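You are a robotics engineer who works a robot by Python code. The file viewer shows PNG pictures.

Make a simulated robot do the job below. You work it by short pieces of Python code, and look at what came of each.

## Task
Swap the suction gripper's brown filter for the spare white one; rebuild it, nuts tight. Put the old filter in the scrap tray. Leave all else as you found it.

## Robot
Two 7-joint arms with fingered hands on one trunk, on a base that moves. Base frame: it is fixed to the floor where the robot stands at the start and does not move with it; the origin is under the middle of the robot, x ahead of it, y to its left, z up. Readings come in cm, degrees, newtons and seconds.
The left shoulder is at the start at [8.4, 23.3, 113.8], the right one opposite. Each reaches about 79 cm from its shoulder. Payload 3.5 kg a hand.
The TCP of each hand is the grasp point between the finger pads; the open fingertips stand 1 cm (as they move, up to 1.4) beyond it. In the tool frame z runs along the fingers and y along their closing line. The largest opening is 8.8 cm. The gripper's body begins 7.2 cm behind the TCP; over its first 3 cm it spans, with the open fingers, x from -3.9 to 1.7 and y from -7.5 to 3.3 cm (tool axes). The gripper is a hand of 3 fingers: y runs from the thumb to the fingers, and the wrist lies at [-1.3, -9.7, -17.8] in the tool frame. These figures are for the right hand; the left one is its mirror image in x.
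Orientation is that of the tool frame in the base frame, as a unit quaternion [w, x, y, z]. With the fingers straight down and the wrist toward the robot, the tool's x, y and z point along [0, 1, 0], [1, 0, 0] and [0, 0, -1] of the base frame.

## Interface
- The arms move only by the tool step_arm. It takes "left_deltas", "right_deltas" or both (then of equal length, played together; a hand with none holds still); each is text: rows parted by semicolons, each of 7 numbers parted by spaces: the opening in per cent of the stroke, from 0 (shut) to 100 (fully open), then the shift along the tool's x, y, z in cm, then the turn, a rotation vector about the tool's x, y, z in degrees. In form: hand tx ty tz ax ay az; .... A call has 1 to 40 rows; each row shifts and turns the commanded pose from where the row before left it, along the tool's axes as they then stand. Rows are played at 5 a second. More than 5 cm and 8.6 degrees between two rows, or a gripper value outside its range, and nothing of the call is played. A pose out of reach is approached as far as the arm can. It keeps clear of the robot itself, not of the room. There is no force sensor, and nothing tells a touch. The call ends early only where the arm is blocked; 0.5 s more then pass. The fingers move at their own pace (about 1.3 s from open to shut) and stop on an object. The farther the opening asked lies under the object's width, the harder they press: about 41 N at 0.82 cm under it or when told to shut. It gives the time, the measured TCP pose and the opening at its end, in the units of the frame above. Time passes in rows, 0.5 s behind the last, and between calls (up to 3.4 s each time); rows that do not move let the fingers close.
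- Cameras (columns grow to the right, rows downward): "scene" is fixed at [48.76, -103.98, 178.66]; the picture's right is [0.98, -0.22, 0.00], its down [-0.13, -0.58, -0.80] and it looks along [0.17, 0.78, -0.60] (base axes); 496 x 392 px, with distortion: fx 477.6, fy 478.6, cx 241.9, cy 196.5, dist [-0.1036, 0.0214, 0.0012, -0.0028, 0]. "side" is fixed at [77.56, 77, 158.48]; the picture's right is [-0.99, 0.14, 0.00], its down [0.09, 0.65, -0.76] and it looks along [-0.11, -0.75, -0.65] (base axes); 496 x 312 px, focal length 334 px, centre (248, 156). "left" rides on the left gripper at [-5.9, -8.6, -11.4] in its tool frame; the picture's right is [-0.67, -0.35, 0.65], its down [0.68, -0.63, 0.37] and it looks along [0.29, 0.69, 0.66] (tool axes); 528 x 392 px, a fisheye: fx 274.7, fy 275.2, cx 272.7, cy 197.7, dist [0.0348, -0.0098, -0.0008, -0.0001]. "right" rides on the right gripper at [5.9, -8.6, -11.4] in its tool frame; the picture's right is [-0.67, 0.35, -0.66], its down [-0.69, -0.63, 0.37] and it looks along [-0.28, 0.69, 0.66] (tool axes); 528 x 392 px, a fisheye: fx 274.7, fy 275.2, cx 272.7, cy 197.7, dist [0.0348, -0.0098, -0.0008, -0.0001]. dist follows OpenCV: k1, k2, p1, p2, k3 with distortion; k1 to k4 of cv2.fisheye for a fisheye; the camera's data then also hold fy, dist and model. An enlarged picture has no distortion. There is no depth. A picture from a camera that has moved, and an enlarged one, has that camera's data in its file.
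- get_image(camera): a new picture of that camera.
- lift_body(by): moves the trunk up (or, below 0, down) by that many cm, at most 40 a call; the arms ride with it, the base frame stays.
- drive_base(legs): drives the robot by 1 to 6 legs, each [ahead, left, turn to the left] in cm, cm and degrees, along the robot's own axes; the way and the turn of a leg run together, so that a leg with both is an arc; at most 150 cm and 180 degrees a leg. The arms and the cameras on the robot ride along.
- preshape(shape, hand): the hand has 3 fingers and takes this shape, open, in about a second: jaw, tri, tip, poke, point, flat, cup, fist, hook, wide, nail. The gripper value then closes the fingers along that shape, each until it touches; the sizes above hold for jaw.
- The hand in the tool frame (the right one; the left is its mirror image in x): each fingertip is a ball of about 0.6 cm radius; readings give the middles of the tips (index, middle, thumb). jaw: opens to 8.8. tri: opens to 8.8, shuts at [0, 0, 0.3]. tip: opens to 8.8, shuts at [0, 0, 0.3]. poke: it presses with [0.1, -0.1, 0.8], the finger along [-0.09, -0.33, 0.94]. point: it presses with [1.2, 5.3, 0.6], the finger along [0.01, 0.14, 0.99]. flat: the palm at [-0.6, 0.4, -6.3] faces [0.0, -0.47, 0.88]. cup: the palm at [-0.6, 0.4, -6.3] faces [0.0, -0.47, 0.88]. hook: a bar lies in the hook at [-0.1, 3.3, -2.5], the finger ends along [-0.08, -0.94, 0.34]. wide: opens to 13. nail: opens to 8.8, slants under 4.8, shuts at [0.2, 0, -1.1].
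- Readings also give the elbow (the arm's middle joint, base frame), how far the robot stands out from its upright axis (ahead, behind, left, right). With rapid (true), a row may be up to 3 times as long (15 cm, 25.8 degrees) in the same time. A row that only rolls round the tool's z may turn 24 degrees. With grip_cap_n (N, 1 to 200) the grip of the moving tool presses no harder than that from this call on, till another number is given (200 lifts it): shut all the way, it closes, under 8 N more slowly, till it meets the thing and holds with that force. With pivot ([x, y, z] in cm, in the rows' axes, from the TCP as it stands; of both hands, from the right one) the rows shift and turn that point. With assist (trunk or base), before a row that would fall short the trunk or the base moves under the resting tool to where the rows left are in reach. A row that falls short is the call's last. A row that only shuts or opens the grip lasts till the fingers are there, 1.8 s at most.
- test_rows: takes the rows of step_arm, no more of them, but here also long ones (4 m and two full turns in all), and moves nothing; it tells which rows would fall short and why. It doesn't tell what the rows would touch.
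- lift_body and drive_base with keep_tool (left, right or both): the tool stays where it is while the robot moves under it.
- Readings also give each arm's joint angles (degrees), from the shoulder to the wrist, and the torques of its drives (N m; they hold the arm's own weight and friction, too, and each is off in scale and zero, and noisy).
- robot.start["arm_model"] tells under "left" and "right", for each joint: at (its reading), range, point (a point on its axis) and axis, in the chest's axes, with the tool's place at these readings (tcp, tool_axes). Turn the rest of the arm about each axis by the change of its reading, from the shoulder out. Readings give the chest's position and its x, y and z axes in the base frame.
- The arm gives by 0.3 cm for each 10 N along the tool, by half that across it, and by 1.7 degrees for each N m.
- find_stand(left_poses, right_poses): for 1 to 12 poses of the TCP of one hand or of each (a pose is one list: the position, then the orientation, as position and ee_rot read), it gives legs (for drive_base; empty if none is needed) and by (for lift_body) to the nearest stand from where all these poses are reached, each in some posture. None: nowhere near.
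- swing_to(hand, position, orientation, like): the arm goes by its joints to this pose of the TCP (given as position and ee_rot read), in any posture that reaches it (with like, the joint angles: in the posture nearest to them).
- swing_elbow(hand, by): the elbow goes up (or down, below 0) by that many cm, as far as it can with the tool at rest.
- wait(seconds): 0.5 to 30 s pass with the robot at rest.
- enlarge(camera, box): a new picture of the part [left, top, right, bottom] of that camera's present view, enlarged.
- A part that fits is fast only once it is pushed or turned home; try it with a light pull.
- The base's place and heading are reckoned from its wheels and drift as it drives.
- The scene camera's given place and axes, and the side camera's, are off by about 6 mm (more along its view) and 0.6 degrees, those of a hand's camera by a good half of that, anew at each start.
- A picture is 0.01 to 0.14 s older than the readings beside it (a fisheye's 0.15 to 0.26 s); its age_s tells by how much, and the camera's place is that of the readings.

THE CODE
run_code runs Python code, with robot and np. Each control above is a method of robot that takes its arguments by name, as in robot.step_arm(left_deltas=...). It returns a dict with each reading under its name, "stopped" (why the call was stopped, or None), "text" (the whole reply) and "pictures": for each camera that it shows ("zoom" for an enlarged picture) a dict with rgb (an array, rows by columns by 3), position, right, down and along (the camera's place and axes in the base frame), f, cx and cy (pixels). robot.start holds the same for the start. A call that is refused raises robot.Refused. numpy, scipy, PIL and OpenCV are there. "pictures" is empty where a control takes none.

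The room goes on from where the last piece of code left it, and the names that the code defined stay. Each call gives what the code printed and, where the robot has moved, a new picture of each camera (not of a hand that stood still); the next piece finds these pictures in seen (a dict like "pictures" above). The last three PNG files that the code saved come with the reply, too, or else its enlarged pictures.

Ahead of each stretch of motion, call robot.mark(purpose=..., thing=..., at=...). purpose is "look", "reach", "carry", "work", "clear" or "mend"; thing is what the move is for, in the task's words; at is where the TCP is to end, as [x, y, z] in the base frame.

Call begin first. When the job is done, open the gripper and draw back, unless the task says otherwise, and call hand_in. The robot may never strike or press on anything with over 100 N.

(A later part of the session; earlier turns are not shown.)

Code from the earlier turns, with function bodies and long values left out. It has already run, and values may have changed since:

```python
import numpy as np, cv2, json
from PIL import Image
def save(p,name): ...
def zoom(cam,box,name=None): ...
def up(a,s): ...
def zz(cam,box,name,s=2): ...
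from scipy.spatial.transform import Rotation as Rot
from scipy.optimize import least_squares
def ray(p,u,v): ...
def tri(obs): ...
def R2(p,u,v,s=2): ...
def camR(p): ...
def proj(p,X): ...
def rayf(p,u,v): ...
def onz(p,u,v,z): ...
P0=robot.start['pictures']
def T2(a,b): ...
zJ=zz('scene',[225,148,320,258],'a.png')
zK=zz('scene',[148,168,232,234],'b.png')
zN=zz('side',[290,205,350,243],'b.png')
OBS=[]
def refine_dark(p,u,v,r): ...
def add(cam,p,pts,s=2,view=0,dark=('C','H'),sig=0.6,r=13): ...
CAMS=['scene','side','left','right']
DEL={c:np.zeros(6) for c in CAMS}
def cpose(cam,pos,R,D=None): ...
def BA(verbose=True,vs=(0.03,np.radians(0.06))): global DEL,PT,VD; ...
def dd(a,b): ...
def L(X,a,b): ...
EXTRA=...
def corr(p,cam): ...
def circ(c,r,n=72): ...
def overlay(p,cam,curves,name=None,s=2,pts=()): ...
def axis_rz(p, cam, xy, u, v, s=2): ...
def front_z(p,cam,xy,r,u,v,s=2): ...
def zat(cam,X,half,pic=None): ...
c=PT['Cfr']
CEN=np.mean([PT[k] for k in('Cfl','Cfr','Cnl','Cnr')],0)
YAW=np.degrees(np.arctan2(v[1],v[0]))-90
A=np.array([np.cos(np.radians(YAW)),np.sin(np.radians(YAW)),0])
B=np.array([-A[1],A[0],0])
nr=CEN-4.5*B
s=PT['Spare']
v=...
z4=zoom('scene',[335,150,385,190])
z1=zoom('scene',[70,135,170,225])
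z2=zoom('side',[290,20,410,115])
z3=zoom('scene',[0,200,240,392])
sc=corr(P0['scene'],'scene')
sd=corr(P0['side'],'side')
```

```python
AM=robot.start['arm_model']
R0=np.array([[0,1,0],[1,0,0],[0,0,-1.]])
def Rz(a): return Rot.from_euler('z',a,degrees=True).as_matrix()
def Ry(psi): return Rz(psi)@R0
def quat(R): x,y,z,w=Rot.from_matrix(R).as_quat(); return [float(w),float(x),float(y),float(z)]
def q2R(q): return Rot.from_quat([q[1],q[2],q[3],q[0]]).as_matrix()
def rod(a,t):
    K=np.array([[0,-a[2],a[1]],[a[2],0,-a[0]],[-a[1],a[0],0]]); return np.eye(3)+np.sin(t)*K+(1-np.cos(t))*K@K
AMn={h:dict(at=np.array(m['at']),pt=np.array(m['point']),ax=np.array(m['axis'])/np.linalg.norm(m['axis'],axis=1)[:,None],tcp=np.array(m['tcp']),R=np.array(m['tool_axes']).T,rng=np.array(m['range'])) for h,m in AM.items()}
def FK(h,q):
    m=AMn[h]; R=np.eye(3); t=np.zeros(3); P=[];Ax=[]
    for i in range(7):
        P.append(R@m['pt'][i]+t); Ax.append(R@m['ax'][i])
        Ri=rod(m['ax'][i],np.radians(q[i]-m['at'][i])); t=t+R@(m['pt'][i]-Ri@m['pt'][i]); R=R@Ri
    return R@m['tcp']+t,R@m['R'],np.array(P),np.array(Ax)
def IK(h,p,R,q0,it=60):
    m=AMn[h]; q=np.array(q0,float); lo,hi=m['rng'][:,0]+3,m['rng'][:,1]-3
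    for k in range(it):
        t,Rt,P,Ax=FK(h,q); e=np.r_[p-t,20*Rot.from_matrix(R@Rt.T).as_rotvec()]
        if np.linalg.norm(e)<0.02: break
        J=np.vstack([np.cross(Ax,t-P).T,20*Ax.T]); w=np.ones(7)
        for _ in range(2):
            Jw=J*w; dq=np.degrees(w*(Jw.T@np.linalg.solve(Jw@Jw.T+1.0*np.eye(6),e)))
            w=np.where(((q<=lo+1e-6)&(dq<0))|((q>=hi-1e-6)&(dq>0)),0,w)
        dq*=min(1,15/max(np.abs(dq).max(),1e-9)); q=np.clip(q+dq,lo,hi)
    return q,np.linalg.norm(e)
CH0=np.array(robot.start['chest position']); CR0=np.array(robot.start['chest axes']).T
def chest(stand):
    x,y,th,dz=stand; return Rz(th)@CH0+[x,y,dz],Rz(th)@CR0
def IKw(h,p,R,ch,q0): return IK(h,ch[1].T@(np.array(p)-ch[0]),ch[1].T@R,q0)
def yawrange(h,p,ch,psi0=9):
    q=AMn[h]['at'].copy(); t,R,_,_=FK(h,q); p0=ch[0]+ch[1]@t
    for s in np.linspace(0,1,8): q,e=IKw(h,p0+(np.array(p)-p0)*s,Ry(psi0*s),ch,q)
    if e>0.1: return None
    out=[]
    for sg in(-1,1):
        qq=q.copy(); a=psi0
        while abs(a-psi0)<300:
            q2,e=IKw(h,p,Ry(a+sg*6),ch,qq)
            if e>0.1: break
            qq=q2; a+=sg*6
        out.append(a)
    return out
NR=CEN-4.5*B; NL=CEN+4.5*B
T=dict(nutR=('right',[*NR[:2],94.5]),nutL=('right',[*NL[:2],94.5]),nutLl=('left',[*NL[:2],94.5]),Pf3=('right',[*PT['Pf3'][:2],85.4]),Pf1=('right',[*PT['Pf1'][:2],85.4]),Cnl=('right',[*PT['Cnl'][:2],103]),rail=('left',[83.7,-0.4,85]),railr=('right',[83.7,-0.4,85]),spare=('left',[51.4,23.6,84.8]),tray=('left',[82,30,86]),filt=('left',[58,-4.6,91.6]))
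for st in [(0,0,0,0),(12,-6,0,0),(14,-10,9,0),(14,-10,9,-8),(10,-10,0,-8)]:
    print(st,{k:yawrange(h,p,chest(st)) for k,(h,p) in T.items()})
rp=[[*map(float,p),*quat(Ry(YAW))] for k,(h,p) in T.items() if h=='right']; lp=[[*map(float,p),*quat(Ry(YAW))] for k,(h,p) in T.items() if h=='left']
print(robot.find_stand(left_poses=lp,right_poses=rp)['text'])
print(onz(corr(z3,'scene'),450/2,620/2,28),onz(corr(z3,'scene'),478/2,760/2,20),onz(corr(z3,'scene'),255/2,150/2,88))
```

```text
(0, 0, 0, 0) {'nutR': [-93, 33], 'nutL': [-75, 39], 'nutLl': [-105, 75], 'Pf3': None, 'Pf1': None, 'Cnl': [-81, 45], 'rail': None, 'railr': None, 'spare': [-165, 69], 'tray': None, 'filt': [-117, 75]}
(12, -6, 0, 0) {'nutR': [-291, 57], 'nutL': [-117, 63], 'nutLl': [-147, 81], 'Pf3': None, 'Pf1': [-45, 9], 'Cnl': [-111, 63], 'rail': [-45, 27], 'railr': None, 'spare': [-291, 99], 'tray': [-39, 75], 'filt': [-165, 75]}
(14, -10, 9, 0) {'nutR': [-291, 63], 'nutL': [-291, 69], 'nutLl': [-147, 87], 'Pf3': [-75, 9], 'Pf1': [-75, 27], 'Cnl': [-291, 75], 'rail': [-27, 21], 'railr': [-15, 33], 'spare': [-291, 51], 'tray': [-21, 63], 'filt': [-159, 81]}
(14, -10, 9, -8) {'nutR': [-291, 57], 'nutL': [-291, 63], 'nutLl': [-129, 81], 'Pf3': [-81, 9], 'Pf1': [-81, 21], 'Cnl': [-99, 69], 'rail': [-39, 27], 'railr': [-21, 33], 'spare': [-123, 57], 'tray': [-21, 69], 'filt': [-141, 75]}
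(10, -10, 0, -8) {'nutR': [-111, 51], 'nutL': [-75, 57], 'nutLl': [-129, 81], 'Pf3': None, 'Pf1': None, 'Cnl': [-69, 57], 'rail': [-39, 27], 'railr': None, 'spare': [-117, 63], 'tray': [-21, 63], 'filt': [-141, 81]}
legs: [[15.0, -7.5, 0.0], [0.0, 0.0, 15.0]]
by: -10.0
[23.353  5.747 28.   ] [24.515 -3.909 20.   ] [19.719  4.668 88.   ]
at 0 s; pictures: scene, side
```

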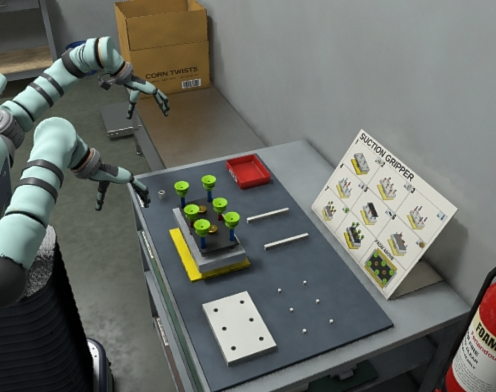

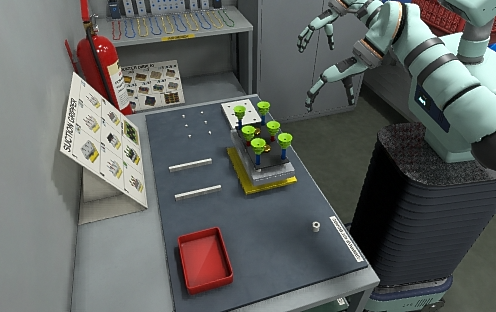

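```python
def solve_from_start(h,p,psi,ch):
    q=AMn[h]['at'].copy(); t,R,_,_=FK(h,q); p0=ch[0]+ch[1]@t; psi0=np.degrees(np.arctan2(ch[1][1,1]*0+(ch[1]@R)[1,1],(ch[1]@R)[0,1]))
    for s in np.linspace(0,1,10): q,e=IKw(h,p0+(np.array(p)-p0)*s,Ry(psi0+(psi-psi0)*s),ch,q)
    return q,e
TT=[('Pf3','right',[*PT['Pf3'][:2],85.3],-20),('Pf1','right',[*PT['Pf1'][:2],85.3],-20),('Pf1','right',[*PT['Pf1'][:2],85.3],-10),('railR','right',[83.9,-1.6,85.2],YAW),('railL','left',[83.5,0.8,85.2],YAW),('tray','left',[80.5,27,85.5],15),('spare','left',[51.4,23.6,84.8],YAW),('filt','left',[58,-4.6,91.6],-10),('Cnl','right',[*PT['Cnl'][:2],103],-10)]
for st in [(15,-8,YAW,0),(16.5,-6,YAW,0),(16.5,-9,YAW,0),(16.5,-6,YAW,-8),(16,-7,14,0)]:
    ch=chest(st); print(st,'gap',round(46.1-np.dot(st[:2],A[:2])-24.5,1))
    for n,h,p,psi in TT:
        q,e=solve_from_start(h,p,psi,ch); P=FK(h,q)[2]; print('   ',n,psi,q.round(0),round(e,2),'elbow',(ch[0]+ch[1]@P[3]).round(0))
```

```text
(15, -8, np.float64(9.270282073501122), 0) gap 8.1
    Pf3 -20 [  72.   62.  -67.   69. -145.   69. -136.] 0.01 elbow [ 52. -47. 109.]
    Pf1 -20 [  78.   50.  -71.   75. -157.   83. -125.] 0.01 elbow [ 55. -41. 108.]
    Pf1 -10 [  76.   53.  -69.   77. -153.   76. -132.] 0.0 elbow [ 54. -42. 108.]
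    railR 9.270282073501122 [  85.   24.  -70.   55. -151.   71. -143.] 0.0 elbow [ 56. -26. 107.]
    railL 9.270282073501122 [ 89.   9. -66.  38.  65. -70.  74.] 0.0 elbow [ 49.  15. 107.]
    tray 15 [ 73.  44. -56.  63.  68. -70.  63.] 0.01 elbow [ 43.  34. 105.]
    spare 9.270282073501122 [ 49.  84. -60. 140.  56. -80. 105.] 0.0 elbow [ 26.  46. 110.]
    filt -10 [  86.   34.  -72.  120.   79. -106.  117.] 0.0 elbow [ 48.  27. 109.]
    Cnl -10 [ 116.   26.  -76.  105. -153.  131. -107.] 0.0 elbow [ 55. -23. 123.]
(16.5, -6, np.float64(9.270282073501122), 0) gap 6.3
    Pf3 -20 [  70.   67.  -67.   73. -144.   67. -134.] 0.01 elbow [ 52. -47. 109.]
    Pf1 -20 [  76.   55.  -71.   81. -157.   84. -123.] 0.0 elbow [ 55. -41. 108.]
    Pf1 -10 [  74.   57.  -69.   83. -153.   76. -130.] 0.0 elbow [ 55. -42. 108.]
    railR 9.270282073501122 [  83.   30.  -71.   65. -153.   74. -139.] 0.01 elbow [ 58. -28. 107.]
    railL 9.270282073501122 [ 88.  10. -68.  44.  65. -74.  80.] 0.0 elbow [ 50.  17. 106.]
    tray 15 [ 72.  45. -57.  70.  67. -73.  70.] 0.0 elbow [ 44.  36. 105.]
    spare 9.270282073501122 [  11.   14.   -0.  141.   58. -132.   61.] 0.31 elbow [22. 26. 82.]
    filt -10 [  89.   30.  -74.  120.   80. -108.  123.] 0.0 elbow [ 50.  27. 110.]
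    Cnl -10 [ 116.   29.  -76.  112. -152.  132. -105.] 0.0 elbow [ 57. -22. 123.]
(16.5, -9, np.float64(9.270282073501122), 0) gap 6.8
    Pf3 -20 [  71.   64.  -67.   75. -147.   71. -132.] 0.01 elbow [ 53. -48. 109.]
    Pf1 -20 [  78.   51.  -72.   80. -159.   86. -122.] 0.0 elbow [ 56. -42. 108.]
    Pf1 -10 [  76.   53.  -70.   81. -155.   78. -129.] 0.0 elbow [ 56. -43. 108.]
    railR 9.270282073501122 [  85.   24.  -71.   59. -153.   73. -140.] 0.02 elbow [ 58. -28. 107.]
    railL 9.270282073501122 [ 86.  15. -67.  50.  65. -75.  80.] 0.0 elbow [ 50.  17. 106.]
    tray 15 [ 71.  47. -55.  68.  69. -71.  64.] 0.01 elbow [ 43.  34. 105.]
    spare 9.270282073501122 [  10.   35.   -2.  140.   64. -119.   69.] 0.01 elbow [20. 33. 87.]
    filt -10 [  86.   36.  -72.  124.   80. -108.  120.] 0.0 elbow [ 49.  27. 109.]
    Cnl -10 [ 117.   24.  -76.  105. -152.  132. -106.] 0.0 elbow [ 56. -22. 123.]
(16.5, -6, np.float64(9.270282073501122), -8) gap 6.3
    Pf3 -20 [  77.   71.  -66.   77. -141.   76. -141.] 0.0 elbow [ 52. -47. 105.]
    Pf1 -20 [  84.   60.  -70.   85. -153.   91. -130.] 0.0 elbow [ 55. -42. 105.]
    Pf1 -10 [  82.   62.  -68.   86. -149.   84. -137.] 0.0 elbow [ 55. -43. 104.]
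    railR 9.270282073501122 [  91.   34.  -70.   69. -149.   81. -144.] 0.01 elbow [ 59. -28. 103.]
    railL 9.270282073501122 [ 94.  14. -65.  50.  73. -84.  82.] 0.02 elbow [ 51.  18. 102.]
    tray 15 [ 78.  49. -54.  74.  76. -83.  71.] 0.0 elbow [ 45.  37. 101.]
    spare 9.270282073501122 [  29.   36.   -2.  141.  106. -161.  109.] 2.0 elbow [30. 37. 82.]
    filt -10 [ 100.   34.  -69.  120.   95. -110.  123.] 0.0 elbow [ 50.  27. 108.]
    Cnl -10 [ 125.   32.  -72.  106. -145.  135. -114.] 0.0 elbow [ 55. -23. 120.]
(16, -7, 14, 0) gap 6.9
    Pf3 -20 [  67.   73.  -67.   78. -143.   66. -130.] 0.01 elbow [ 53. -47. 110.]
    Pf1 -20 [  74.   61.  -71.   85. -157.   84. -120.] 0.0 elbow [ 56. -42. 109.]
    Pf1 -10 [  72.   64.  -69.   87. -153.   76. -127.] 0.0 elbow [ 56. -43. 109.]
    railR 9.270282073501122 [  82.   36.  -71.   70. -154.   75. -137.] 0.01 elbow [ 59. -29. 107.]
    railL 9.270282073501122 [ 93.  -3. -66.  22.  67. -64.  66.] 0.02 elbow [ 48.  12. 107.]
    tray 15 [ 76.  37. -57.  59.  67. -70.  62.] 0.01 elbow [ 43.  33. 105.]
    spare 9.270282073501122 [ 53.  75. -61. 139.  58. -86. 104.] 0.0 elbow [ 26.  47. 107.]
    filt -10 [  89.   27.  -73.  116.   78. -106.  116.] 0.0 elbow [ 47.  27. 109.]
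    Cnl -10 [ 115.   33.  -77.  113. -153.  135. -104.] 0.0 elbow [ 58. -22. 123.]
at 0 s; pictures: none, as the robot has not moved
```

```python
ch=chest((15,-9,YAW,0))
for psi in(-40,-25,-10,10): print(psi,solve_from_start('left',[51.4,23.6,84.8],psi,ch))
robot.mark(purpose='reach',thing='suction gripper on the bench',at=[59.5,-22.5,115.5])
S=robot.drive_base(legs=[[14.5,-10.35,9.27]]); print(S['text'])
```

```text
-40 (array([ 28.111,  85.455, -34.08 , 125.819,  91.225, -48.443,   9.728]), np.float64(0.009098575884707645))
-25 (array([ 32.298,  88.402, -41.186, 131.212,  71.315, -47.87 ,  40.837]), np.float64(0.004593991036325073))
-10 (array([ 37.92 ,  88.407, -48.276, 135.662,  58.515, -57.404,  70.602]), np.float64(0.0016431989402455472))
10 (array([ 48.34 ,  85.241, -59.402, 139.423,  55.552, -77.906, 103.963]), np.float64(0.0012855048583897623))
time_s: 1.9
left_position: [62.53, 13.88, 117.96]
left_ee_rot: [-0.002, 0.649, 0.761, -0.002]
left_width: 8.8
left_shape: jaw
left_fingertips: [[-0.53, 4.9, 0.15], [0.9, 5.02, 0.3], [-0.05, -5.02, 0.12]]
left_joint angles: [109.9, 66.6, -56.4, 107.9, 123.7, -119.3, 105.8]
left_joint torques: [14.48, 1.7, 4.98, -2.65, -0.37, 0.01, -0.07]
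left_elbow: [38.32, 36.38, 124.8]
right_position: [60.16, -22.61, 115.4]
right_ee_rot: [-0.002, 0.649, 0.761, -0.001]
right_width: 8.72
right_shape: jaw
right_fingertips: [[0.52, 4.88, 0.24], [-0.91, 4.97, 0.29], [0.1, -5.08, 0.13]]
right_joint angles: [107.0, 85.4, -53.4, 128.3, -125.1, 113.5, -147.7]
right_joint torques: [8.28, 2.86, 4.1, -3.24, -0.21, -0.16, 0.15]
right_elbow: [45.46, -51.98, 124.75]
trunk travel left (down, up): [-20.0, 25.5]
robot x, y, heading: [14.92, -8.91, 9.2]
stands out: [56.6, 25.0, 47.6, 53.9]
chest position: [17.95, -8.62, 112.07]
chest axes: [[0.9721, 0.1557, -0.1757], [-0.1579, 0.9874, 0.0011], [0.1737, 0.0267, 0.9844]]
at 2 s; pictures: scene, right, left, side
```

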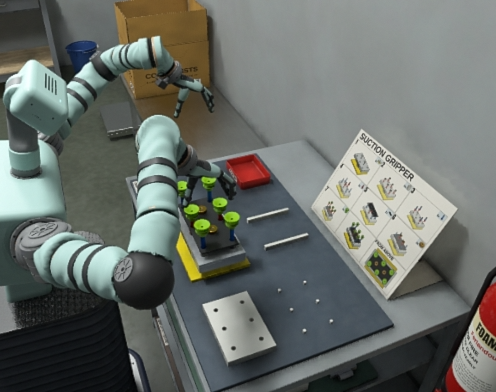

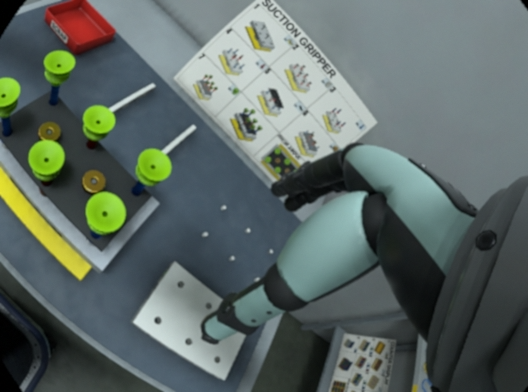

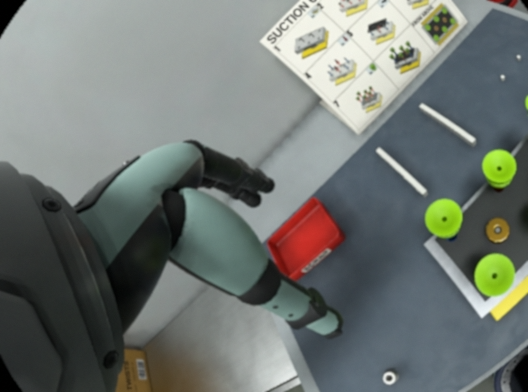

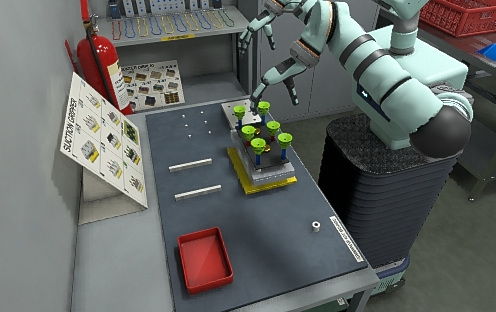

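```python
VIEW=[0]
def getp(cam): return robot.get_image(camera=cam)['pictures'][cam]
def blob(p,u,v,r,bright=False,frac=0.5):
    g=p['rgb'].astype(float).mean(2); g=cv2.GaussianBlur(g,(0,0),0.7)
    x0,y0=int(round(u)),int(round(v)); H,W=g.shape
    if x0-r<0 or y0-r<0 or x0+r>=W or y0+r>=H: return None
    w=g[y0-r:y0+r+1,x0-r:x0+r+1]
    if bright: w=-w
    bg=np.median(np.r_[w[0],w[-1],w[:,0],w[:,-1]]); k=r//2
    sub=w[r-k:r+k+1,r-k:r+k+1]; iy,ix=np.unravel_index(sub.argmin(),sub.shape); lo=sub.min()
    if bg-lo<25: return None
    th=bg-frac*(bg-lo); a=np.clip((th-w)/(0.12*(bg-lo))+0.5,0,1)
    n,lab=cv2.connectedComponents((a>0).astype(np.uint8)); l=lab[iy+r-k,ix+r-k]; m=lab==l
    if m[0].any() or m[-1].any() or m[:,0].any() or m[:,-1].any(): return None
    a=a*m; yy,xx=np.mgrid[:w.shape[0],:w.shape[1]]
    return x0-r+(a*xx).sum()/a.sum(), y0-r+(a*yy).sum()/a.sum(), a.sum()
RAD=dict(C=.29,D=.29,H=.55,P=.36,S=.5)
def auto(cam,names,sheet='a.png',commit=True,pts=None,newview=True):
    pic=getp(cam); 
    if newview: VIEW[0]+=1
    tiles=[]; out=[]; H,W=pic['rgb'].shape[:2]; pts=pts or PT
    for n in names:
        X=pts[n]; q=corr(pic,cam); u,v=proj(q,X)[0]
        if not(6<u<W-6 and 6<v<H-6): continue
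        try: z=zat(cam,X,40,pic)
        except robot.Refused as e: print(n,e); continue
        zq=corr(z,cam); u,v=proj(zq,X)[0]; cu=proj(zq,circ(X,RAD[n[0]])); rp=np.linalg.norm(cu-[u,v],axis=1).max()
        r=int(rp*2.6+6); b=blob(z,u,v,r,bright=n[0]=='P',frac=0.85 if n[0]=='P' else 0.35)
        area=cv2.contourArea(cu.astype(np.float32)); ok=b is not None and 0.55<b[2]/area<1.6
        r2=r+4; pad=cv2.copyMakeBorder(z['rgb'],r2,r2,r2,r2,cv2.BORDER_CONSTANT); x0,y0=int(round(u)),int(round(v))
        if not(0<=x0<z['rgb'].shape[1] and 0<=y0<z['rgb'].shape[0]): continue
        t=cv2.resize(pad[y0:y0+2*r2+1,x0:x0+2*r2+1],(140,140),interpolation=cv2.INTER_CUBIC); k=140/(2*r2+1)
        if ok:
            cv2.drawMarker(t,(int((b[0]-x0+r2+.5)*k),int((b[1]-y0+r2+.5)*k)),(255,0,0),cv2.MARKER_CROSS,10,1)
            c=np.array([(b[0]-z['cx'])/z['f'],(b[1]-z['cy'])/z['f'],1]); nn=np.linalg.norm(c)
            out.append(dict(n=n,cam=cam,view=VIEW[0],pos=np.array(z['position']),R=camR(z),c=c/nn,sig=np.hypot((0.8 if n[0]=='P' else 0.5)/z['f']/nn,3e-4)))
        cv2.putText(t,n+('' if ok else ' X'),(2,12),0,0.45,(255,255,0),1); tiles.append(t)
    if commit: OBS.extend(out)
    while len(tiles)%7: tiles.append(np.zeros((140,140,3),np.uint8))
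    if tiles and sheet: Image.fromarray(np.vstack([np.hstack(tiles[i:i+7]) for i in range(0,len(tiles),7)])).save(sheet)
    return out
feat=[n for n in PT if n[0] in 'CDHP']
o1=auto('right',feat,'a.png'); o2=auto('left',feat+['Spare'],'b.png'); print(len(o1),len(o2))
```

```text
15 6
at 2 s; pictures: a.png, b.png
```

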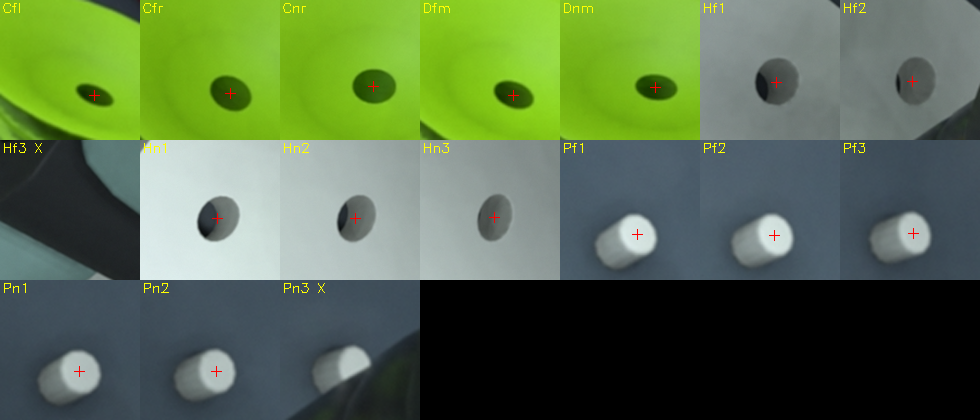

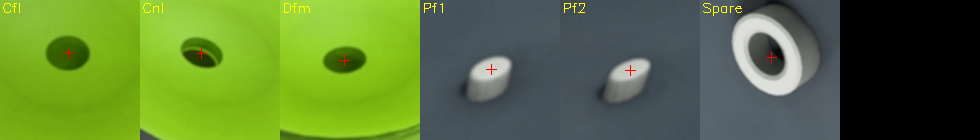

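```python
def BA(verbose=True,vs=(0.04,np.radians(0.1))):
    global DEL,PT,VD,EP
    cnt={}
    for o in OBS: cnt.setdefault(o['n'],set()).add((o['cam'],o['view']))
    names=sorted(n for n in cnt if len(cnt[n])>1)
    ob=[o for o in OBS if o['n'] in names]
    views=sorted({(o['cam'],o['view']) for o in ob if o['cam'] in('left','right')})
    X0=[]
    for n in names:
        if n in PT: X0.append(PT[n]); continue
        Ls=[]
        for o in ob:
            if o['n']==n: a,b=cpose(o['cam'],o['pos'],o['R']); Ls.append((a,b@o['c']))
        X0.append(tri(Ls)[0])
    ni=np.array([names.index(o['n']) for o in ob]); ci=np.array([CAMS.index(o['cam']) for o in ob])
    vi=np.array([views.index((o['cam'],o['view']))+1 if o['cam'] in('left','right') else 0 for o in ob])
    old=np.array([o['view']==0 and o['cam'] in('left','right') for o in ob])
    pos=np.array([o['pos'] for o in ob]); Rn=np.array([o['R'] for o in ob]); cc=np.array([o['c'] for o in ob]); sg=np.array([o['sig'] for o in ob])
    e1=np.cross(cc,[0,1,0]); e1/=np.linalg.norm(e1,axis=1)[:,None]; e2=np.cross(cc,e1)
    pri=np.array([[.6,.6,.7]+[np.radians(.5)]*3]*2+[[.22,.22,.33]+[np.radians(.25)]*3]*2)
    nv=len(views); grp=[[i for i,n in enumerate(names) if n[0]==pre] for pre in 'CDPHMQKR']
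    def f(x):
        D=x[:24].reshape(4,6); E=x[24:27]; V=np.vstack([np.zeros(6),x[27:27+6*nv].reshape(nv,6)]); X=x[27+6*nv:].reshape(-1,3)
        d=D[ci]+V[vi]; Xo=X[ni].copy(); Xo[old]=(Xo[old]-[15,-9,0])@Rz(E[2]).T+[15+E[0],-9+E[1],0]
        q=np.einsum('nji,nj->ni',Rn,Xo-pos)-d[:,:3]
        q=Rot.from_rotvec(-d[:,3:]).apply(q); q/=np.linalg.norm(q,axis=1)[:,None]
        r=[(q*e1).sum(1)/sg,(q*e2).sum(1)/sg,(D/pri).ravel(),E/[.4,.4,.4],(V[1:]/np.array([vs[0]]*3+[vs[1]]*3)).ravel()]
        for ii in grp:
            if len(ii)>1: r.append((X[ii,2]-X[ii,2].mean())/0.015)
        for e in EXTRA: r.append(np.atleast_1d(e(dict(zip(CAMS,D)),dict(zip(names,X)))))
        return np.concatenate(r)
    x0=np.r_[np.concatenate([DEL[c] for c in CAMS]),np.zeros(3+6*nv),np.ravel(X0)]
    s=least_squares(f,x0,loss='soft_l1',f_scale=2,x_scale='jac')
    DEL={c:s.x[6*i:6*i+6] for i,c in enumerate(CAMS)}; PT=dict(PT); PT.update(zip(names,s.x[27+6*nv:].reshape(-1,3))); EP=s.x[24:27]
    VD=dict(zip(views,s.x[27:27+6*nv].reshape(nv,6)))
    r=f(s.x); n=len(ob); e=np.hypot(r[:n],r[n:2*n]); sd=np.sqrt(np.diag(np.linalg.inv(s.jac.T@s.jac)))
    frame()
    if verbose:
        print('rms',np.sqrt((e**2).mean()/2).round(2),'worst',[(ob[i]['n'],ob[i]['cam'],ob[i]['view'],float(round(e[i],1))) for i in np.argsort(-e)[:5]],'drift',EP)
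        for i,c in enumerate(CAMS): print(c,DEL[c][:3],np.degrees(DEL[c][3:]),'sd',sd[6*i:6*i+3],np.degrees(sd[6*i+3:6*i+6]))
        print('sd pt0',sd[27+6*nv:30+6*nv],'CEN',CEN,YAW,'Pn1',PT['Pn1'],'Pf3',PT['Pf3'])
def frame():
    global CEN,YAW,A,B,NR,NL
    CEN=np.mean([PT[k] for k in('Cfl','Cfr','Cnl','Cnr')],0); v=PT['Cfl']+PT['Cnl']-PT['Cfr']-PT['Cnr']; YAW=np.degrees(np.arctan2(v[1],v[0]))-90
    A=np.array([np.cos(np.radians(YAW)),np.sin(np.radians(YAW)),0]); B=np.array([-A[1],A[0],0]); NR=CEN-4.5*B; NL=CEN+4.5*B
OBS=[o for o in OBS if not(o['n']=='Spare' and o['view']>0)]
BA()
def pose(h,S_=None):
    S_=S_ or S; return np.array(S_[h+'_position']),q2R(S_[h+'_ee_rot'])
def tips(h,S_=None):
    p,R=pose(h,S_); return p+np.array((S_ or S)[h+'_fingertips'])@R.T
def ball(p,cam,c,r=0.6):
    o=corr(p,cam)['position']; d=c-o; d/=np.linalg.norm(d); a=np.cross(d,[0,0,1]); a/=np.linalg.norm(a); b=np.cross(d,a); t=np.linspace(0,2*np.pi,40)
    return c+r*(np.outer(np.cos(t),a)+np.outer(np.sin(t),b))
def tipview(h,cams,half=45):
    T_=tips(h); ims=[]
    for cam in cams:
        row=[]
        for c in (T_[:2].mean(0),T_[2]):
            z=zat(cam,c,half if cam==h else 22); im=overlay(z,cam,[ball(z,cam,t) for t in T_],s=1); row.append(cv2.resize(im,(528,int(528*im.shape[0]/im.shape[1]))))
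        ims.append(np.hstack(row))
    return np.vstack(ims)
Image.fromarray(tipview('right',['right','scene','side'])).save('a.png')
Image.fromarray(tipview('left',['left','scene','side'])).save('b.png')
```

```text
rms 0.46 worst [('Qnl', 'left', 0, 2.3), ('Hf2', 'right', 1, 2.1), ('Mnl', 'left', 0, 1.9), ('Qfl', 'right', 0, 1.7), ('Qfl', 'scene', 0, 1.6)] drift [-0.303  0.157  0.128]
scene [ 0.354  0.681 -0.4  ] [-0.307  0.435  0.246] sd [0.332 0.248 0.222] [0.082 0.134 0.11 ]
side [-0.876 -0.153  0.198] [-0.011  0.314  0.304] sd [0.316 0.209 0.226] [0.066 0.128 0.116]
left [-0.235  0.281  0.029] [-0.323  0.086 -0.017] sd [0.175 0.179 0.207] [0.141 0.119 0.129]
right [0.088 0.128 0.045] [ 0.103 -0.001 -0.081] sd [0.17  0.171 0.211] [0.136 0.111 0.126]
sd pt0 [0.203 0.177 0.19 ] CEN [ 62.309  -4.258 100.063] 9.149662120511366 Pn1 [ 77.678 -24.564  83.868] Pf3 [ 87.309 -37.185  83.866]
at 2 s; pictures: a.png, b.png
```

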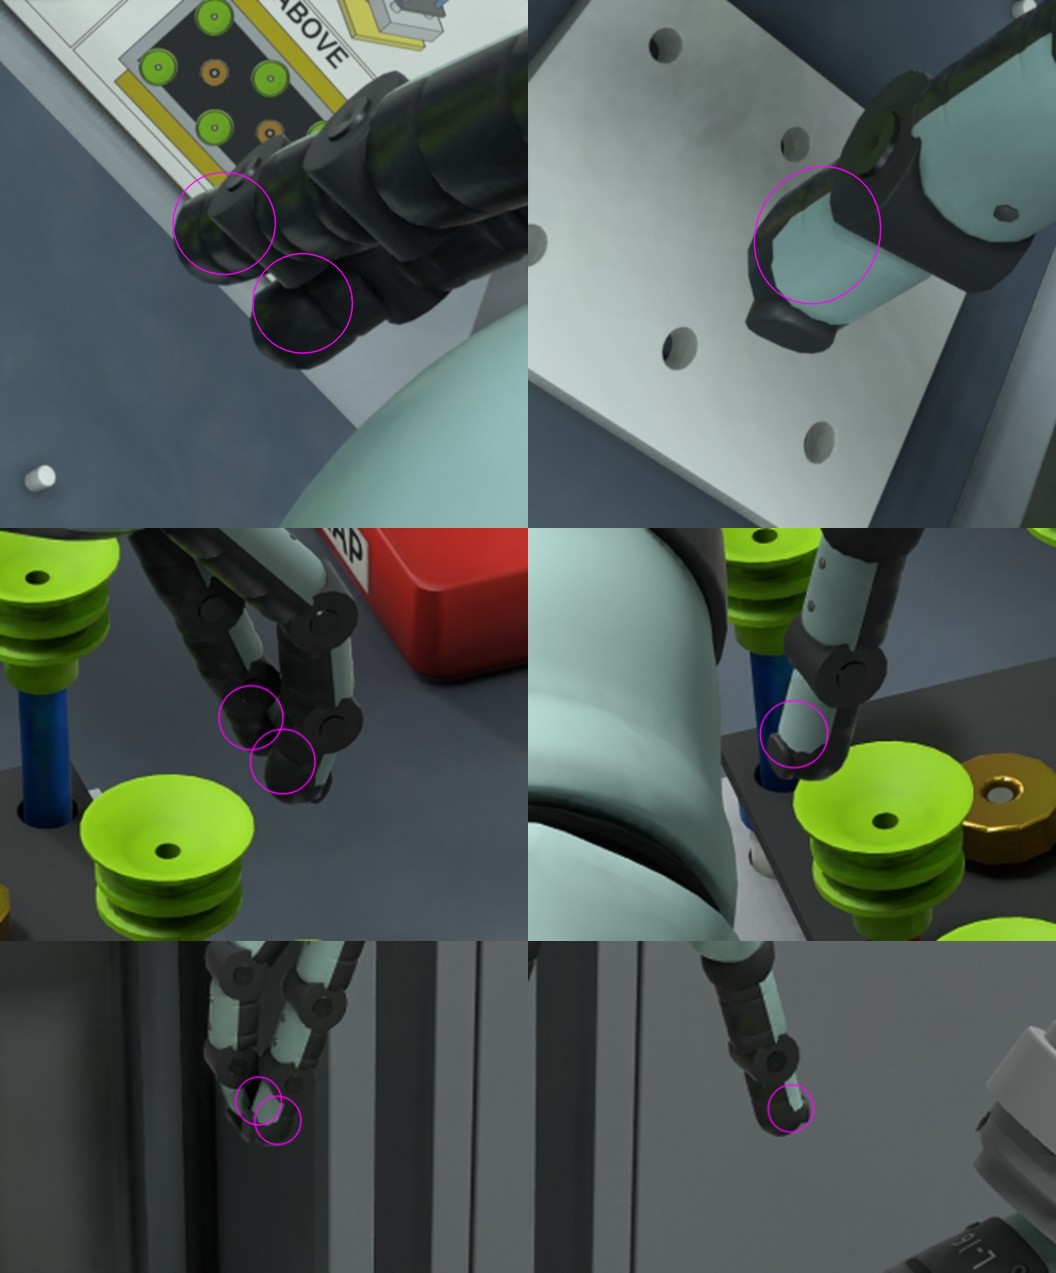

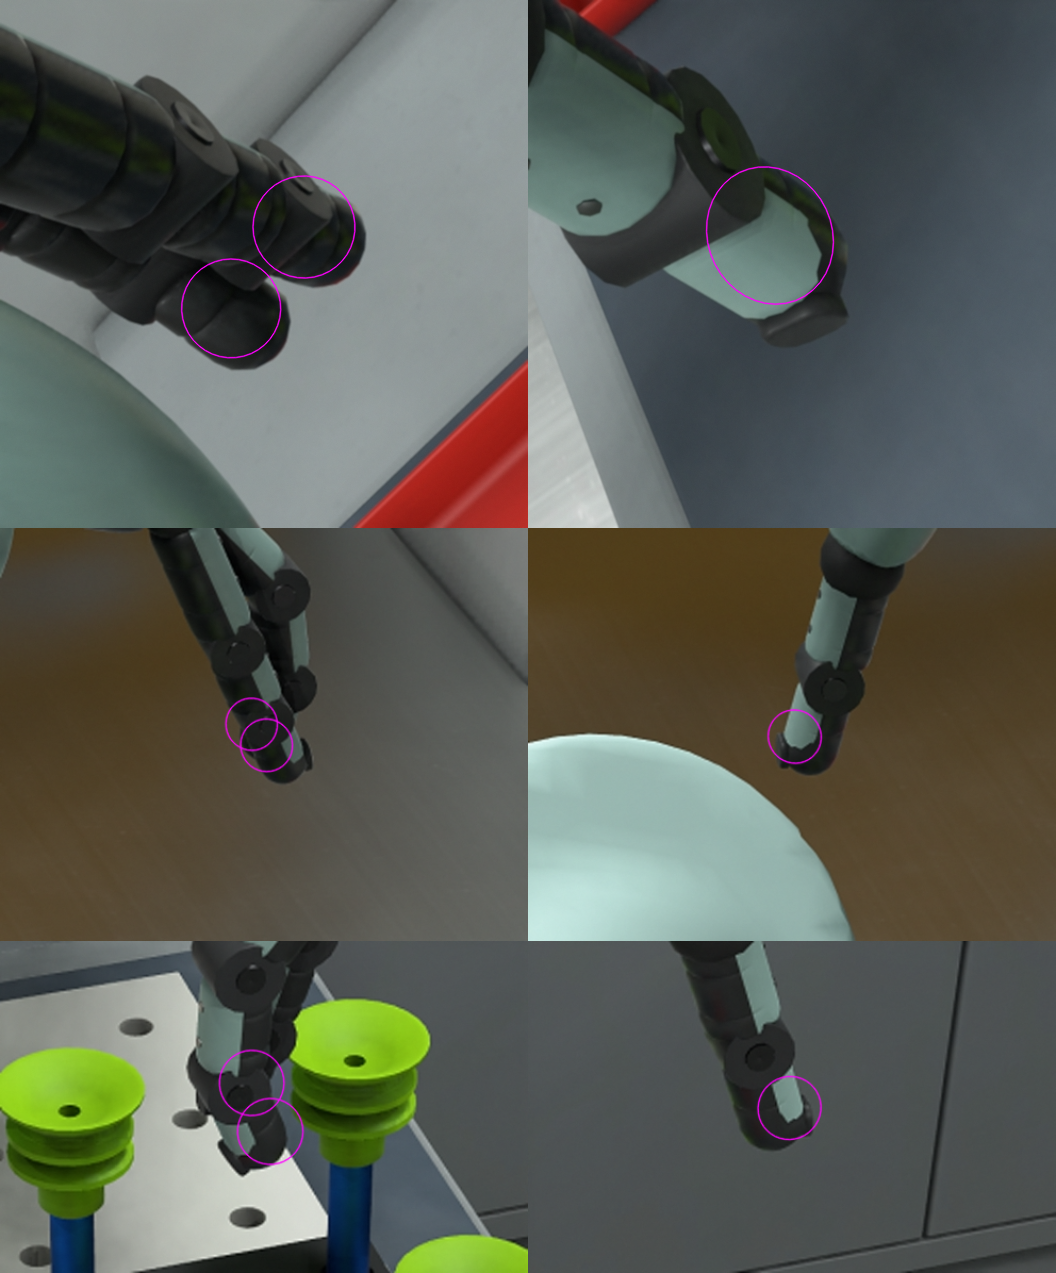

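```python
from scipy.spatial.transform import Slerp
CMD={h:pose(h) for h in('left','right')}; GRIP={'left':100.,'right':100.}; LOG=[]
def W(p,psi=None,g=None,v=3.6,r=0,R=None): return dict(p=np.array(p,float),R=R if R is not None else (None if psi is None else Ry(psi)),g=g,v=v,r=r)
def plan(start,g0,wps,acc=1.2,wmax=8.0):
    P=[start[0]];Rs=[start[1]];G=[g0]
    for w in wps: P.append(w['p']); Rs.append(Rs[-1] if w['R'] is None else w['R']); G.append(G[-1] if w['g'] is None else w['g'])
    P=np.array(P); n=len(wps); seg=np.linalg.norm(np.diff(P,axis=0),axis=1)
    u=np.linspace(0,n,200*n+1); pos=np.stack([np.interp(u,np.arange(n+1),P[:,k]) for k in range(3)],1)
    for i in range(1,n):
        r=wps[i-1]['r']
        if r>0:
            ra,rb=(r if np.isscalar(r) else r[0]),(r if np.isscalar(r) else r[1])
            a=min(ra/max(seg[i-1],1e-6),.5 if (i>1 and wps[i-2]['r']) else 1); b=min(rb/max(seg[i],1e-6),.5 if (i<n-1 and wps[i]['r']) else 1)
            m=(u>=i-a)&(u<=i+b); t=np.where(u[m]<i,(u[m]-(i-a))/(2*a),.5+(u[m]-i)/(2*b))[:,None]
            pos[m]=(1-t)**2*(P[i]+(P[i-1]-P[i])*a)+2*t*(1-t)*P[i]+t*t*(P[i]+(P[i+1]-P[i])*b)
    sl=Slerp(np.arange(n+1),Rot.from_matrix(np.array(Rs))); rot=sl(u)
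    dp=np.linalg.norm(np.diff(pos,axis=0),axis=1); da=np.degrees((rot[:-1].inv()*rot[1:]).magnitude())
    ds=np.maximum(np.maximum(dp,da*3.6/wmax),1e-6)
    vl=np.array([wps[min(int(x),n-1)]['v'] for x in u]); v=vl.copy(); v[0]=min(v[0],.5); v[-1]=min(v[-1],.35)
    for i in range(1,len(v)): v[i]=min(v[i],np.sqrt(v[i-1]**2+2*acc*ds[i-1]))
    for i in range(len(v)-2,-1,-1): v[i]=min(v[i],np.sqrt(v[i+1]**2+2*acc*ds[i]))
    t=np.r_[0,np.cumsum(ds/((v[1:]+v[:-1])/2))]; N=max(1,int(np.ceil(t[-1]-0.05))); uu=np.clip(np.interp(np.linspace(0,t[-1],N+1)[1:],t,u),0,n)
    return [(np.array([np.interp(x,u,pos[:,k]) for k in range(3)]),sl(x).as_matrix(),float(np.interp(x,np.arange(n+1),G))) for x in uu]
def rows(start,seq):
    p,R=start; out=[]
    for p2,R2_,g in seq:
        t=R.T@(p2-p); a=np.degrees(Rot.from_matrix(R.T@R2_).as_rotvec()); out.append('%.1f %.3f %.3f %.3f %.3f %.3f %.3f'%(g,*t,*a)); p,R=p2,R2_
    return '; '.join(out)
def yawof(R): return np.degrees(np.arctan2(R[1,1],R[0,1]))
def status(h):
    p,R=pose(h); e=np.degrees(Rot.from_matrix(R@CMD[h][1].T).as_rotvec())
    print(h,'t',S['time_s'],'p',p,'yaw %.1f'%yawof(R),'err',p-CMD[h][0],e.round(2),'w',S[h+'_width'],'tips',S[h+'_fingertips'],'\n   q',S[h+'_joint angles'],'tau',S[h+'_joint torques'],'chest z',S['chest position'][2],'stopped',S['stopped'])
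def play(seqs,test=False,quiet=False,**kw):
    global S
    N=max(len(s) for s in seqs.values()); seqs={h:s+[s[-1]]*(N-len(s)) for h,s in seqs.items()}
    if test:
        r=robot.test_rows(**{h+'_deltas':rows(CMD[h],s[:40]) for h,s in seqs.items()}); print(N,'rows:',r['text'][:600]); return r
    for i in range(0,N,40):
        S=robot.step_arm(**{h+'_deltas':rows(CMD[h],s[i:i+40]) for h,s in seqs.items()},**kw)
        for h,s in seqs.items(): e=s[i:i+40][-1]; CMD[h]=(e[0],e[1]); GRIP[h]=e[2]
        LOG.append({k:v for k,v in S.items() if k!='pictures'})
        if S['stopped']: print('STOPPED',S['text']); break
    if not quiet:
        for h in seqs: status(h)
    return S
def go(test=False,quiet=False,kw={},**hw): return play({h:plan(CMD[h],GRIP[h],w) for h,w in hw.items()},test,quiet,**kw)
def grip(h,g,n=1,**kw): return play({h:[(CMD[h][0],CMD[h][1],g)]*n},**kw)
def pct(w): return 100*w/8.8
PSI=-15.; OFF=np.array([-0.15,0,0])   # the cup's axis in the tool frame
def tcp_for(xy,z,psi,off=None):
    o=Ry(psi)@(OFF if off is None else off); return np.array([xy[0]-o[0],xy[1]-o[1],z])
tg=tcp_for(PT['Cnr']-[0.15,0,0],103.0,PSI)
wr=[W(tg+[0,0,4],PSI,pct(6.0),r=3),W(tg)]; wl=[W([56,27,113],-20)]
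go(test=True,right=wr,left=wl)
robot.mark(purpose='reach',thing='near right suction cup',at=[float(x) for x in tg])
go(right=wr,left=wl); print(S['text'])
```

```text
7 rows: every row is in reach
left fingertips at the last pose, as now bent (base frame): [[60.1, 24.9, 113.0], [60.6, 26.2, 112.9], [50.9, 28.8, 113.0]]
right fingertips at the last pose, as now bent (base frame): [[64.3, -14.3, 103.1], [64.0, -15.7, 103.0], [54.6, -12.2, 103.1]]
right t 4.4 p [ 59.34 -13.53 103.21] yaw -15.1 err [-0.341  0.104  0.21 ] [ 0.05 -0.25 -0.11] w 6.13 tips [[0.51, 3.46, 0.41], [-0.91, 3.58, 0.26], [0.02, -3.67, 0.26]] 
   q [112.5, 59.1, -77.9, 131.4, -146.8, 124.9, -105.0] tau [10.18, 4.04, 4.19, -2.31, -0.31, -0.03, 0.11] chest z 112.06 stopped None
left t 4.4 p [ 55.68  27.07 113.1 ] yaw -19.8 err [-0.32  0.07  0.1 ] [-0.38 -0.26  0.21] w 8.8 tips [[-0.53, 4.9, 0.15], [0.9, 5.02, 0.3], [-0.05, -5.02, 0.12]] 
   q [70.2, 96.7, -27.3, 115.1, 130.8, -89.4, 42.1] tau [9.05, 4.24, 4.98, -2.59, -0.07, 0.33, -0.12] chest z 112.06 stopped None
time_s: 4.4
left_position: [55.68, 27.07, 113.1]
left_ee_rot: [0.004, 0.818, 0.575, 0.0]
left_width: 8.8
left_shape: jaw
left_fingertips: [[-0.53, 4.9, 0.15], [0.9, 5.02, 0.3], [-0.05, -5.02, 0.12]]
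left_joint angles: [70.2, 96.7, -27.3, 115.1, 130.8, -89.4, 42.1]
left_joint torques: [9.05, 4.24, 4.98, -2.59, -0.07, 0.33, -0.12]
left_elbow: [23.73, 44.78, 119.67]
right_position: [59.34, -13.53, 103.21]
right_ee_rot: [0.001, 0.794, 0.608, 0.002]
right_width: 6.13
right_shape: jaw
right_fingertips: [[0.51, 3.46, 0.41], [-0.91, 3.58, 0.26], [0.02, -3.67, 0.26]]
right_joint angles: [112.5, 59.1, -77.9, 131.4, -146.8, 124.9, -105.0]
right_joint torques: [10.18, 4.04, 4.19, -2.31, -0.31, -0.03, 0.11]
right_elbow: [53.83, -40.87, 124.27]
left joints allow a turn about the tool's z of: [50.0, -90.0]
right joints allow a turn about the tool's z of: [300.0, -70.0]
trunk travel left (down, up): [-20.0, 25.5]
robot x, y, heading: [14.9, -8.9, 9.2]
stands out: [52.0, 24.9, 58.5, 43.6]
chest position: [17.81, -8.39, 112.06]
chest axes: [[0.9718, 0.1554, -0.1774], [-0.158, 0.9874, -0.0008], [0.175, 0.0288, 0.9841]]
at 4 s; pictures: scene, right, left, side
```

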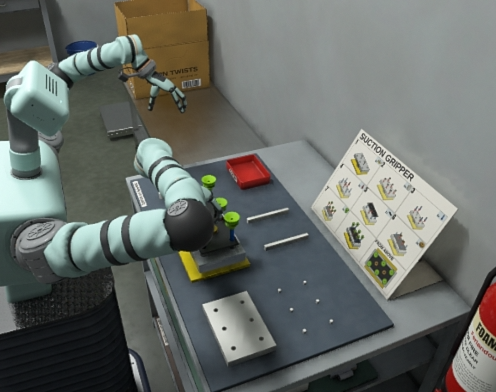

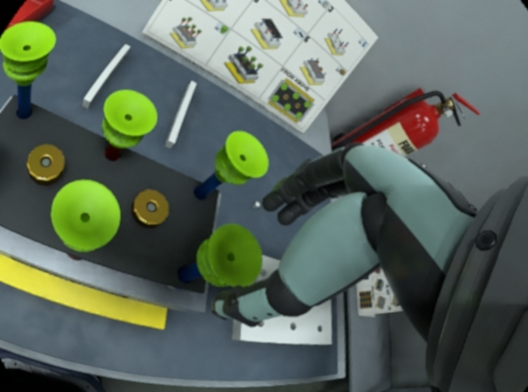

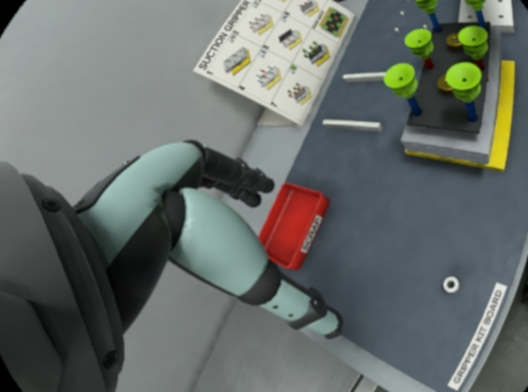

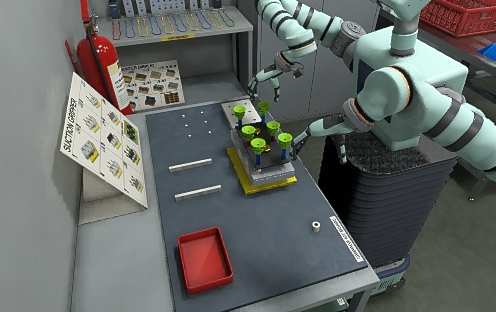

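```python
CMD={h:pose(h) for h in('left','right')}
feat=[n for n in PT if n[0] in 'CDHP']
o1=auto('right',feat,'a.png'); o2=auto('left',feat,'b.png'); print(len(o1),len(o2))
BA(); print(VD)
Image.fromarray(tipview('right',['right','side'])).save('c.png')
```

```text
7 8
rms 0.5 worst [('Qnl', 'left', 0, 2.3), ('Hf2', 'right', 1, 2.1), ('Mnl', 'left', 0, 1.9), ('Cnr', 'right', 1, 1.9), ('Qfl', 'right', 0, 1.7)] drift [-0.083  0.147  0.124]
scene [0.902 0.209 0.284] [-0.279  0.227  0.099] sd [0.311 0.27  0.191] [0.081 0.12  0.097]
side [-0.705  0.339 -0.446] [-0.016  0.146  0.114] sd [0.208 0.196 0.239] [0.063 0.113 0.105]
left [-0.894  0.417  0.508] [-0.655  0.111 -0.082] sd [0.201 0.13  0.179] [0.124 0.104 0.115]
right [-0.103 -0.568  0.255] [ 0.244 -0.232 -0.258] sd [0.161 0.158 0.199] [0.115 0.102 0.112]
sd pt0 [0.116 0.133 0.235] CEN [ 62.577  -3.495 100.102] 9.411867659549188 Pn1 [ 78.025 -23.722  83.901] Pf3 [ 87.705 -36.291  83.896]
{('left', 0): array([ 0.003,  0.015,  0.014,  0.   , -0.001,  0.   ]), ('left', 2): array([-0.008,  0.014, -0.063,  0.   ,  0.001, -0.003]), ('left', 4): array([-0.008, -0.02 ,  0.048, -0.002,  0.001,  0.002]), ('right', 0): array([-0.004,  0.016,  0.02 , -0.001, -0.   , -0.   ]), ('right', 1): array([ 0.007, -0.08 , -0.156,  0.003,  0.003,  0.001]), ('right', 3): array([-0.006,  0.031,  0.077, -0.001, -0.004, -0.001])}
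at 4 s; pictures: a.png, b.png, c.png
```

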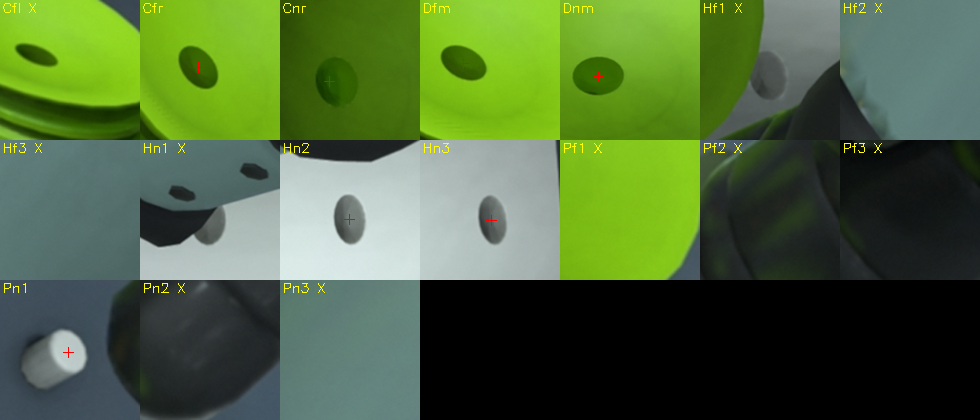

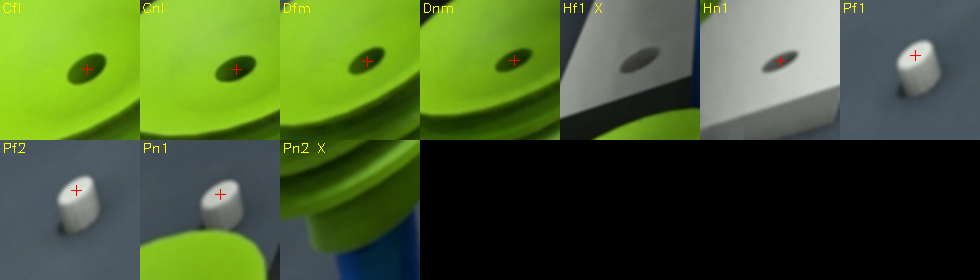

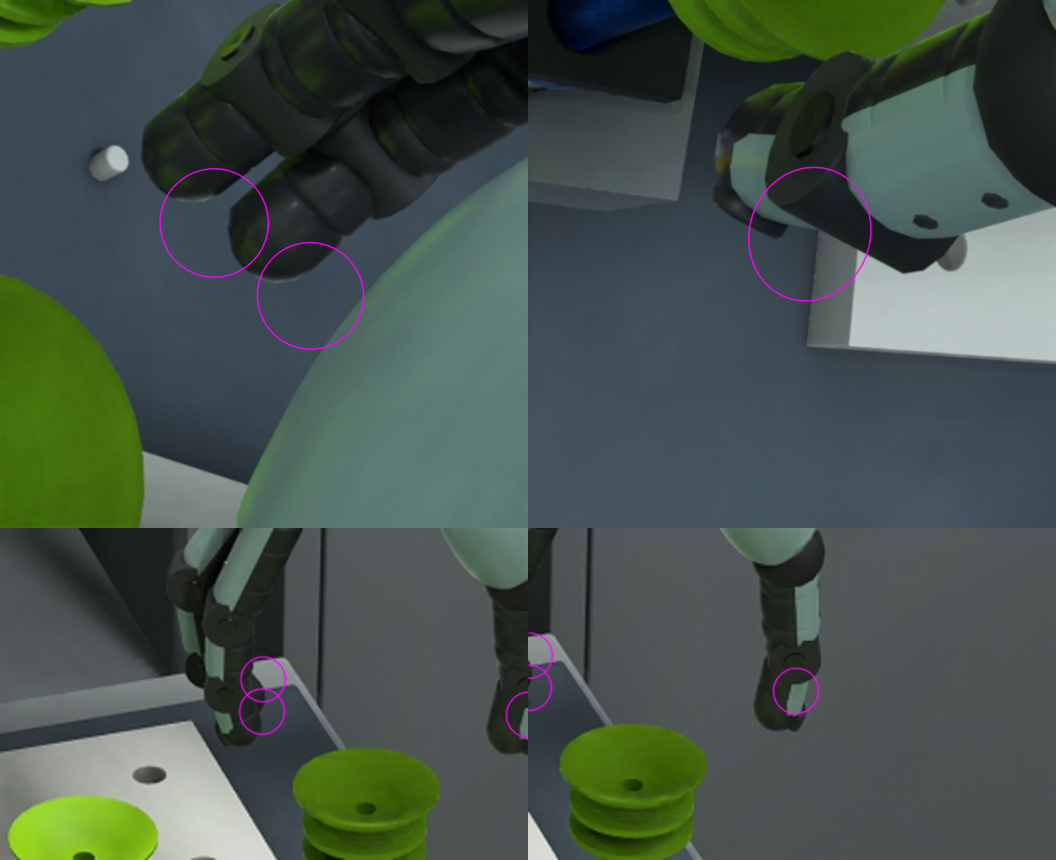

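```python
MNT={}
for h in('left','right'):
    p,R=pose(h,robot.start); c=P0[h]; MNT[h]=(R.T@(c['position']-p),R.T@camR(c)); print(h,MNT[h][0])
def toolfromcam(h,pos,Rc):
    R=Rc@MNT[h][1].T; return pos-R@MNT[h][0],R
seenv=set()
for o in OBS:
    k=(o['cam'],o['view'],tuple(o['pos']))
    if o['cam'] in MNT and k not in seenv:
        seenv.add(k); p,R=toolfromcam(o['cam'],o['pos'],o['R']); print(k[:2],p,np.degrees(Rot.from_matrix(R@R0.T).as_rotvec()))
r=robot.get_image(camera='right'); print(r.keys(), r['text'][:300])
for h in('left','right'):
    t,R,_,_=FK(h,S[h+'_joint angles']); cR=np.array(S['chest axes']).T; print(h,np.array(S['chest position'])+cR@t,pose(h)[0],np.degrees(Rot.from_matrix(cR@R@pose(h)[1].T).as_rotvec()))
print(robot.test_rows(right_deltas='68 0 0 0 0 0 0',left_deltas='100 0 0 0 0 0 0')['text'], tips('right'),tips('left'))
```

```text
left [ -5.966  -8.596 -11.399]
right [  5.936  -8.586 -11.419]
('right', 0) [ 42.039 -20.51  115.55 ] [0.081 0.081 0.   ]
('left', 0) [ 49.969  15.13  118.039] [-0.081  0.081 -0.   ]
('right', 1) [ 60.153 -22.804 115.448] [0.005 0.463 9.075]
('left', 2) [ 62.466  13.869 117.98 ] [-0.003  0.356  8.991]
('right', 3) [ 59.475 -13.676 103.204] [  0.052  -0.216 -15.117]
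('left', 4) [ 55.734  27.207 113.18 ] [ -0.343  -0.456 -19.753]
dict_keys(['stopped', 'text', 'taken', 'pictures']) taken
left [ 55.338  27.066 113.526] [ 55.68  27.07 113.1 ] [ 0.089 -0.192  0.029]
right [ 59.113 -13.643 103.639] [ 59.34 -13.53 103.21] [ 0.094 -0.159 -0.045]
every row is in reach
left fingertips at the last pose, as now bent (base frame): [[60.1, 24.9, 113.0], [60.6, 26.2, 112.9], [50.9, 28.8, 113.0]]
right fingertips at the last pose, as now bent (base frame): [[62.9, -13.9, 102.9], [62.6, -15.3, 103.0], [55.8, -12.6, 102.9]] [[ 62.815 -13.939 102.815]
 [ 62.56  -15.342 102.963]
 [ 55.803 -12.554 102.935]] [[ 60.112  24.911 112.985]
 [ 60.71   26.215 112.829]
 [ 50.94   28.722 112.947]]
at 4 s; pictures: scene, side
```

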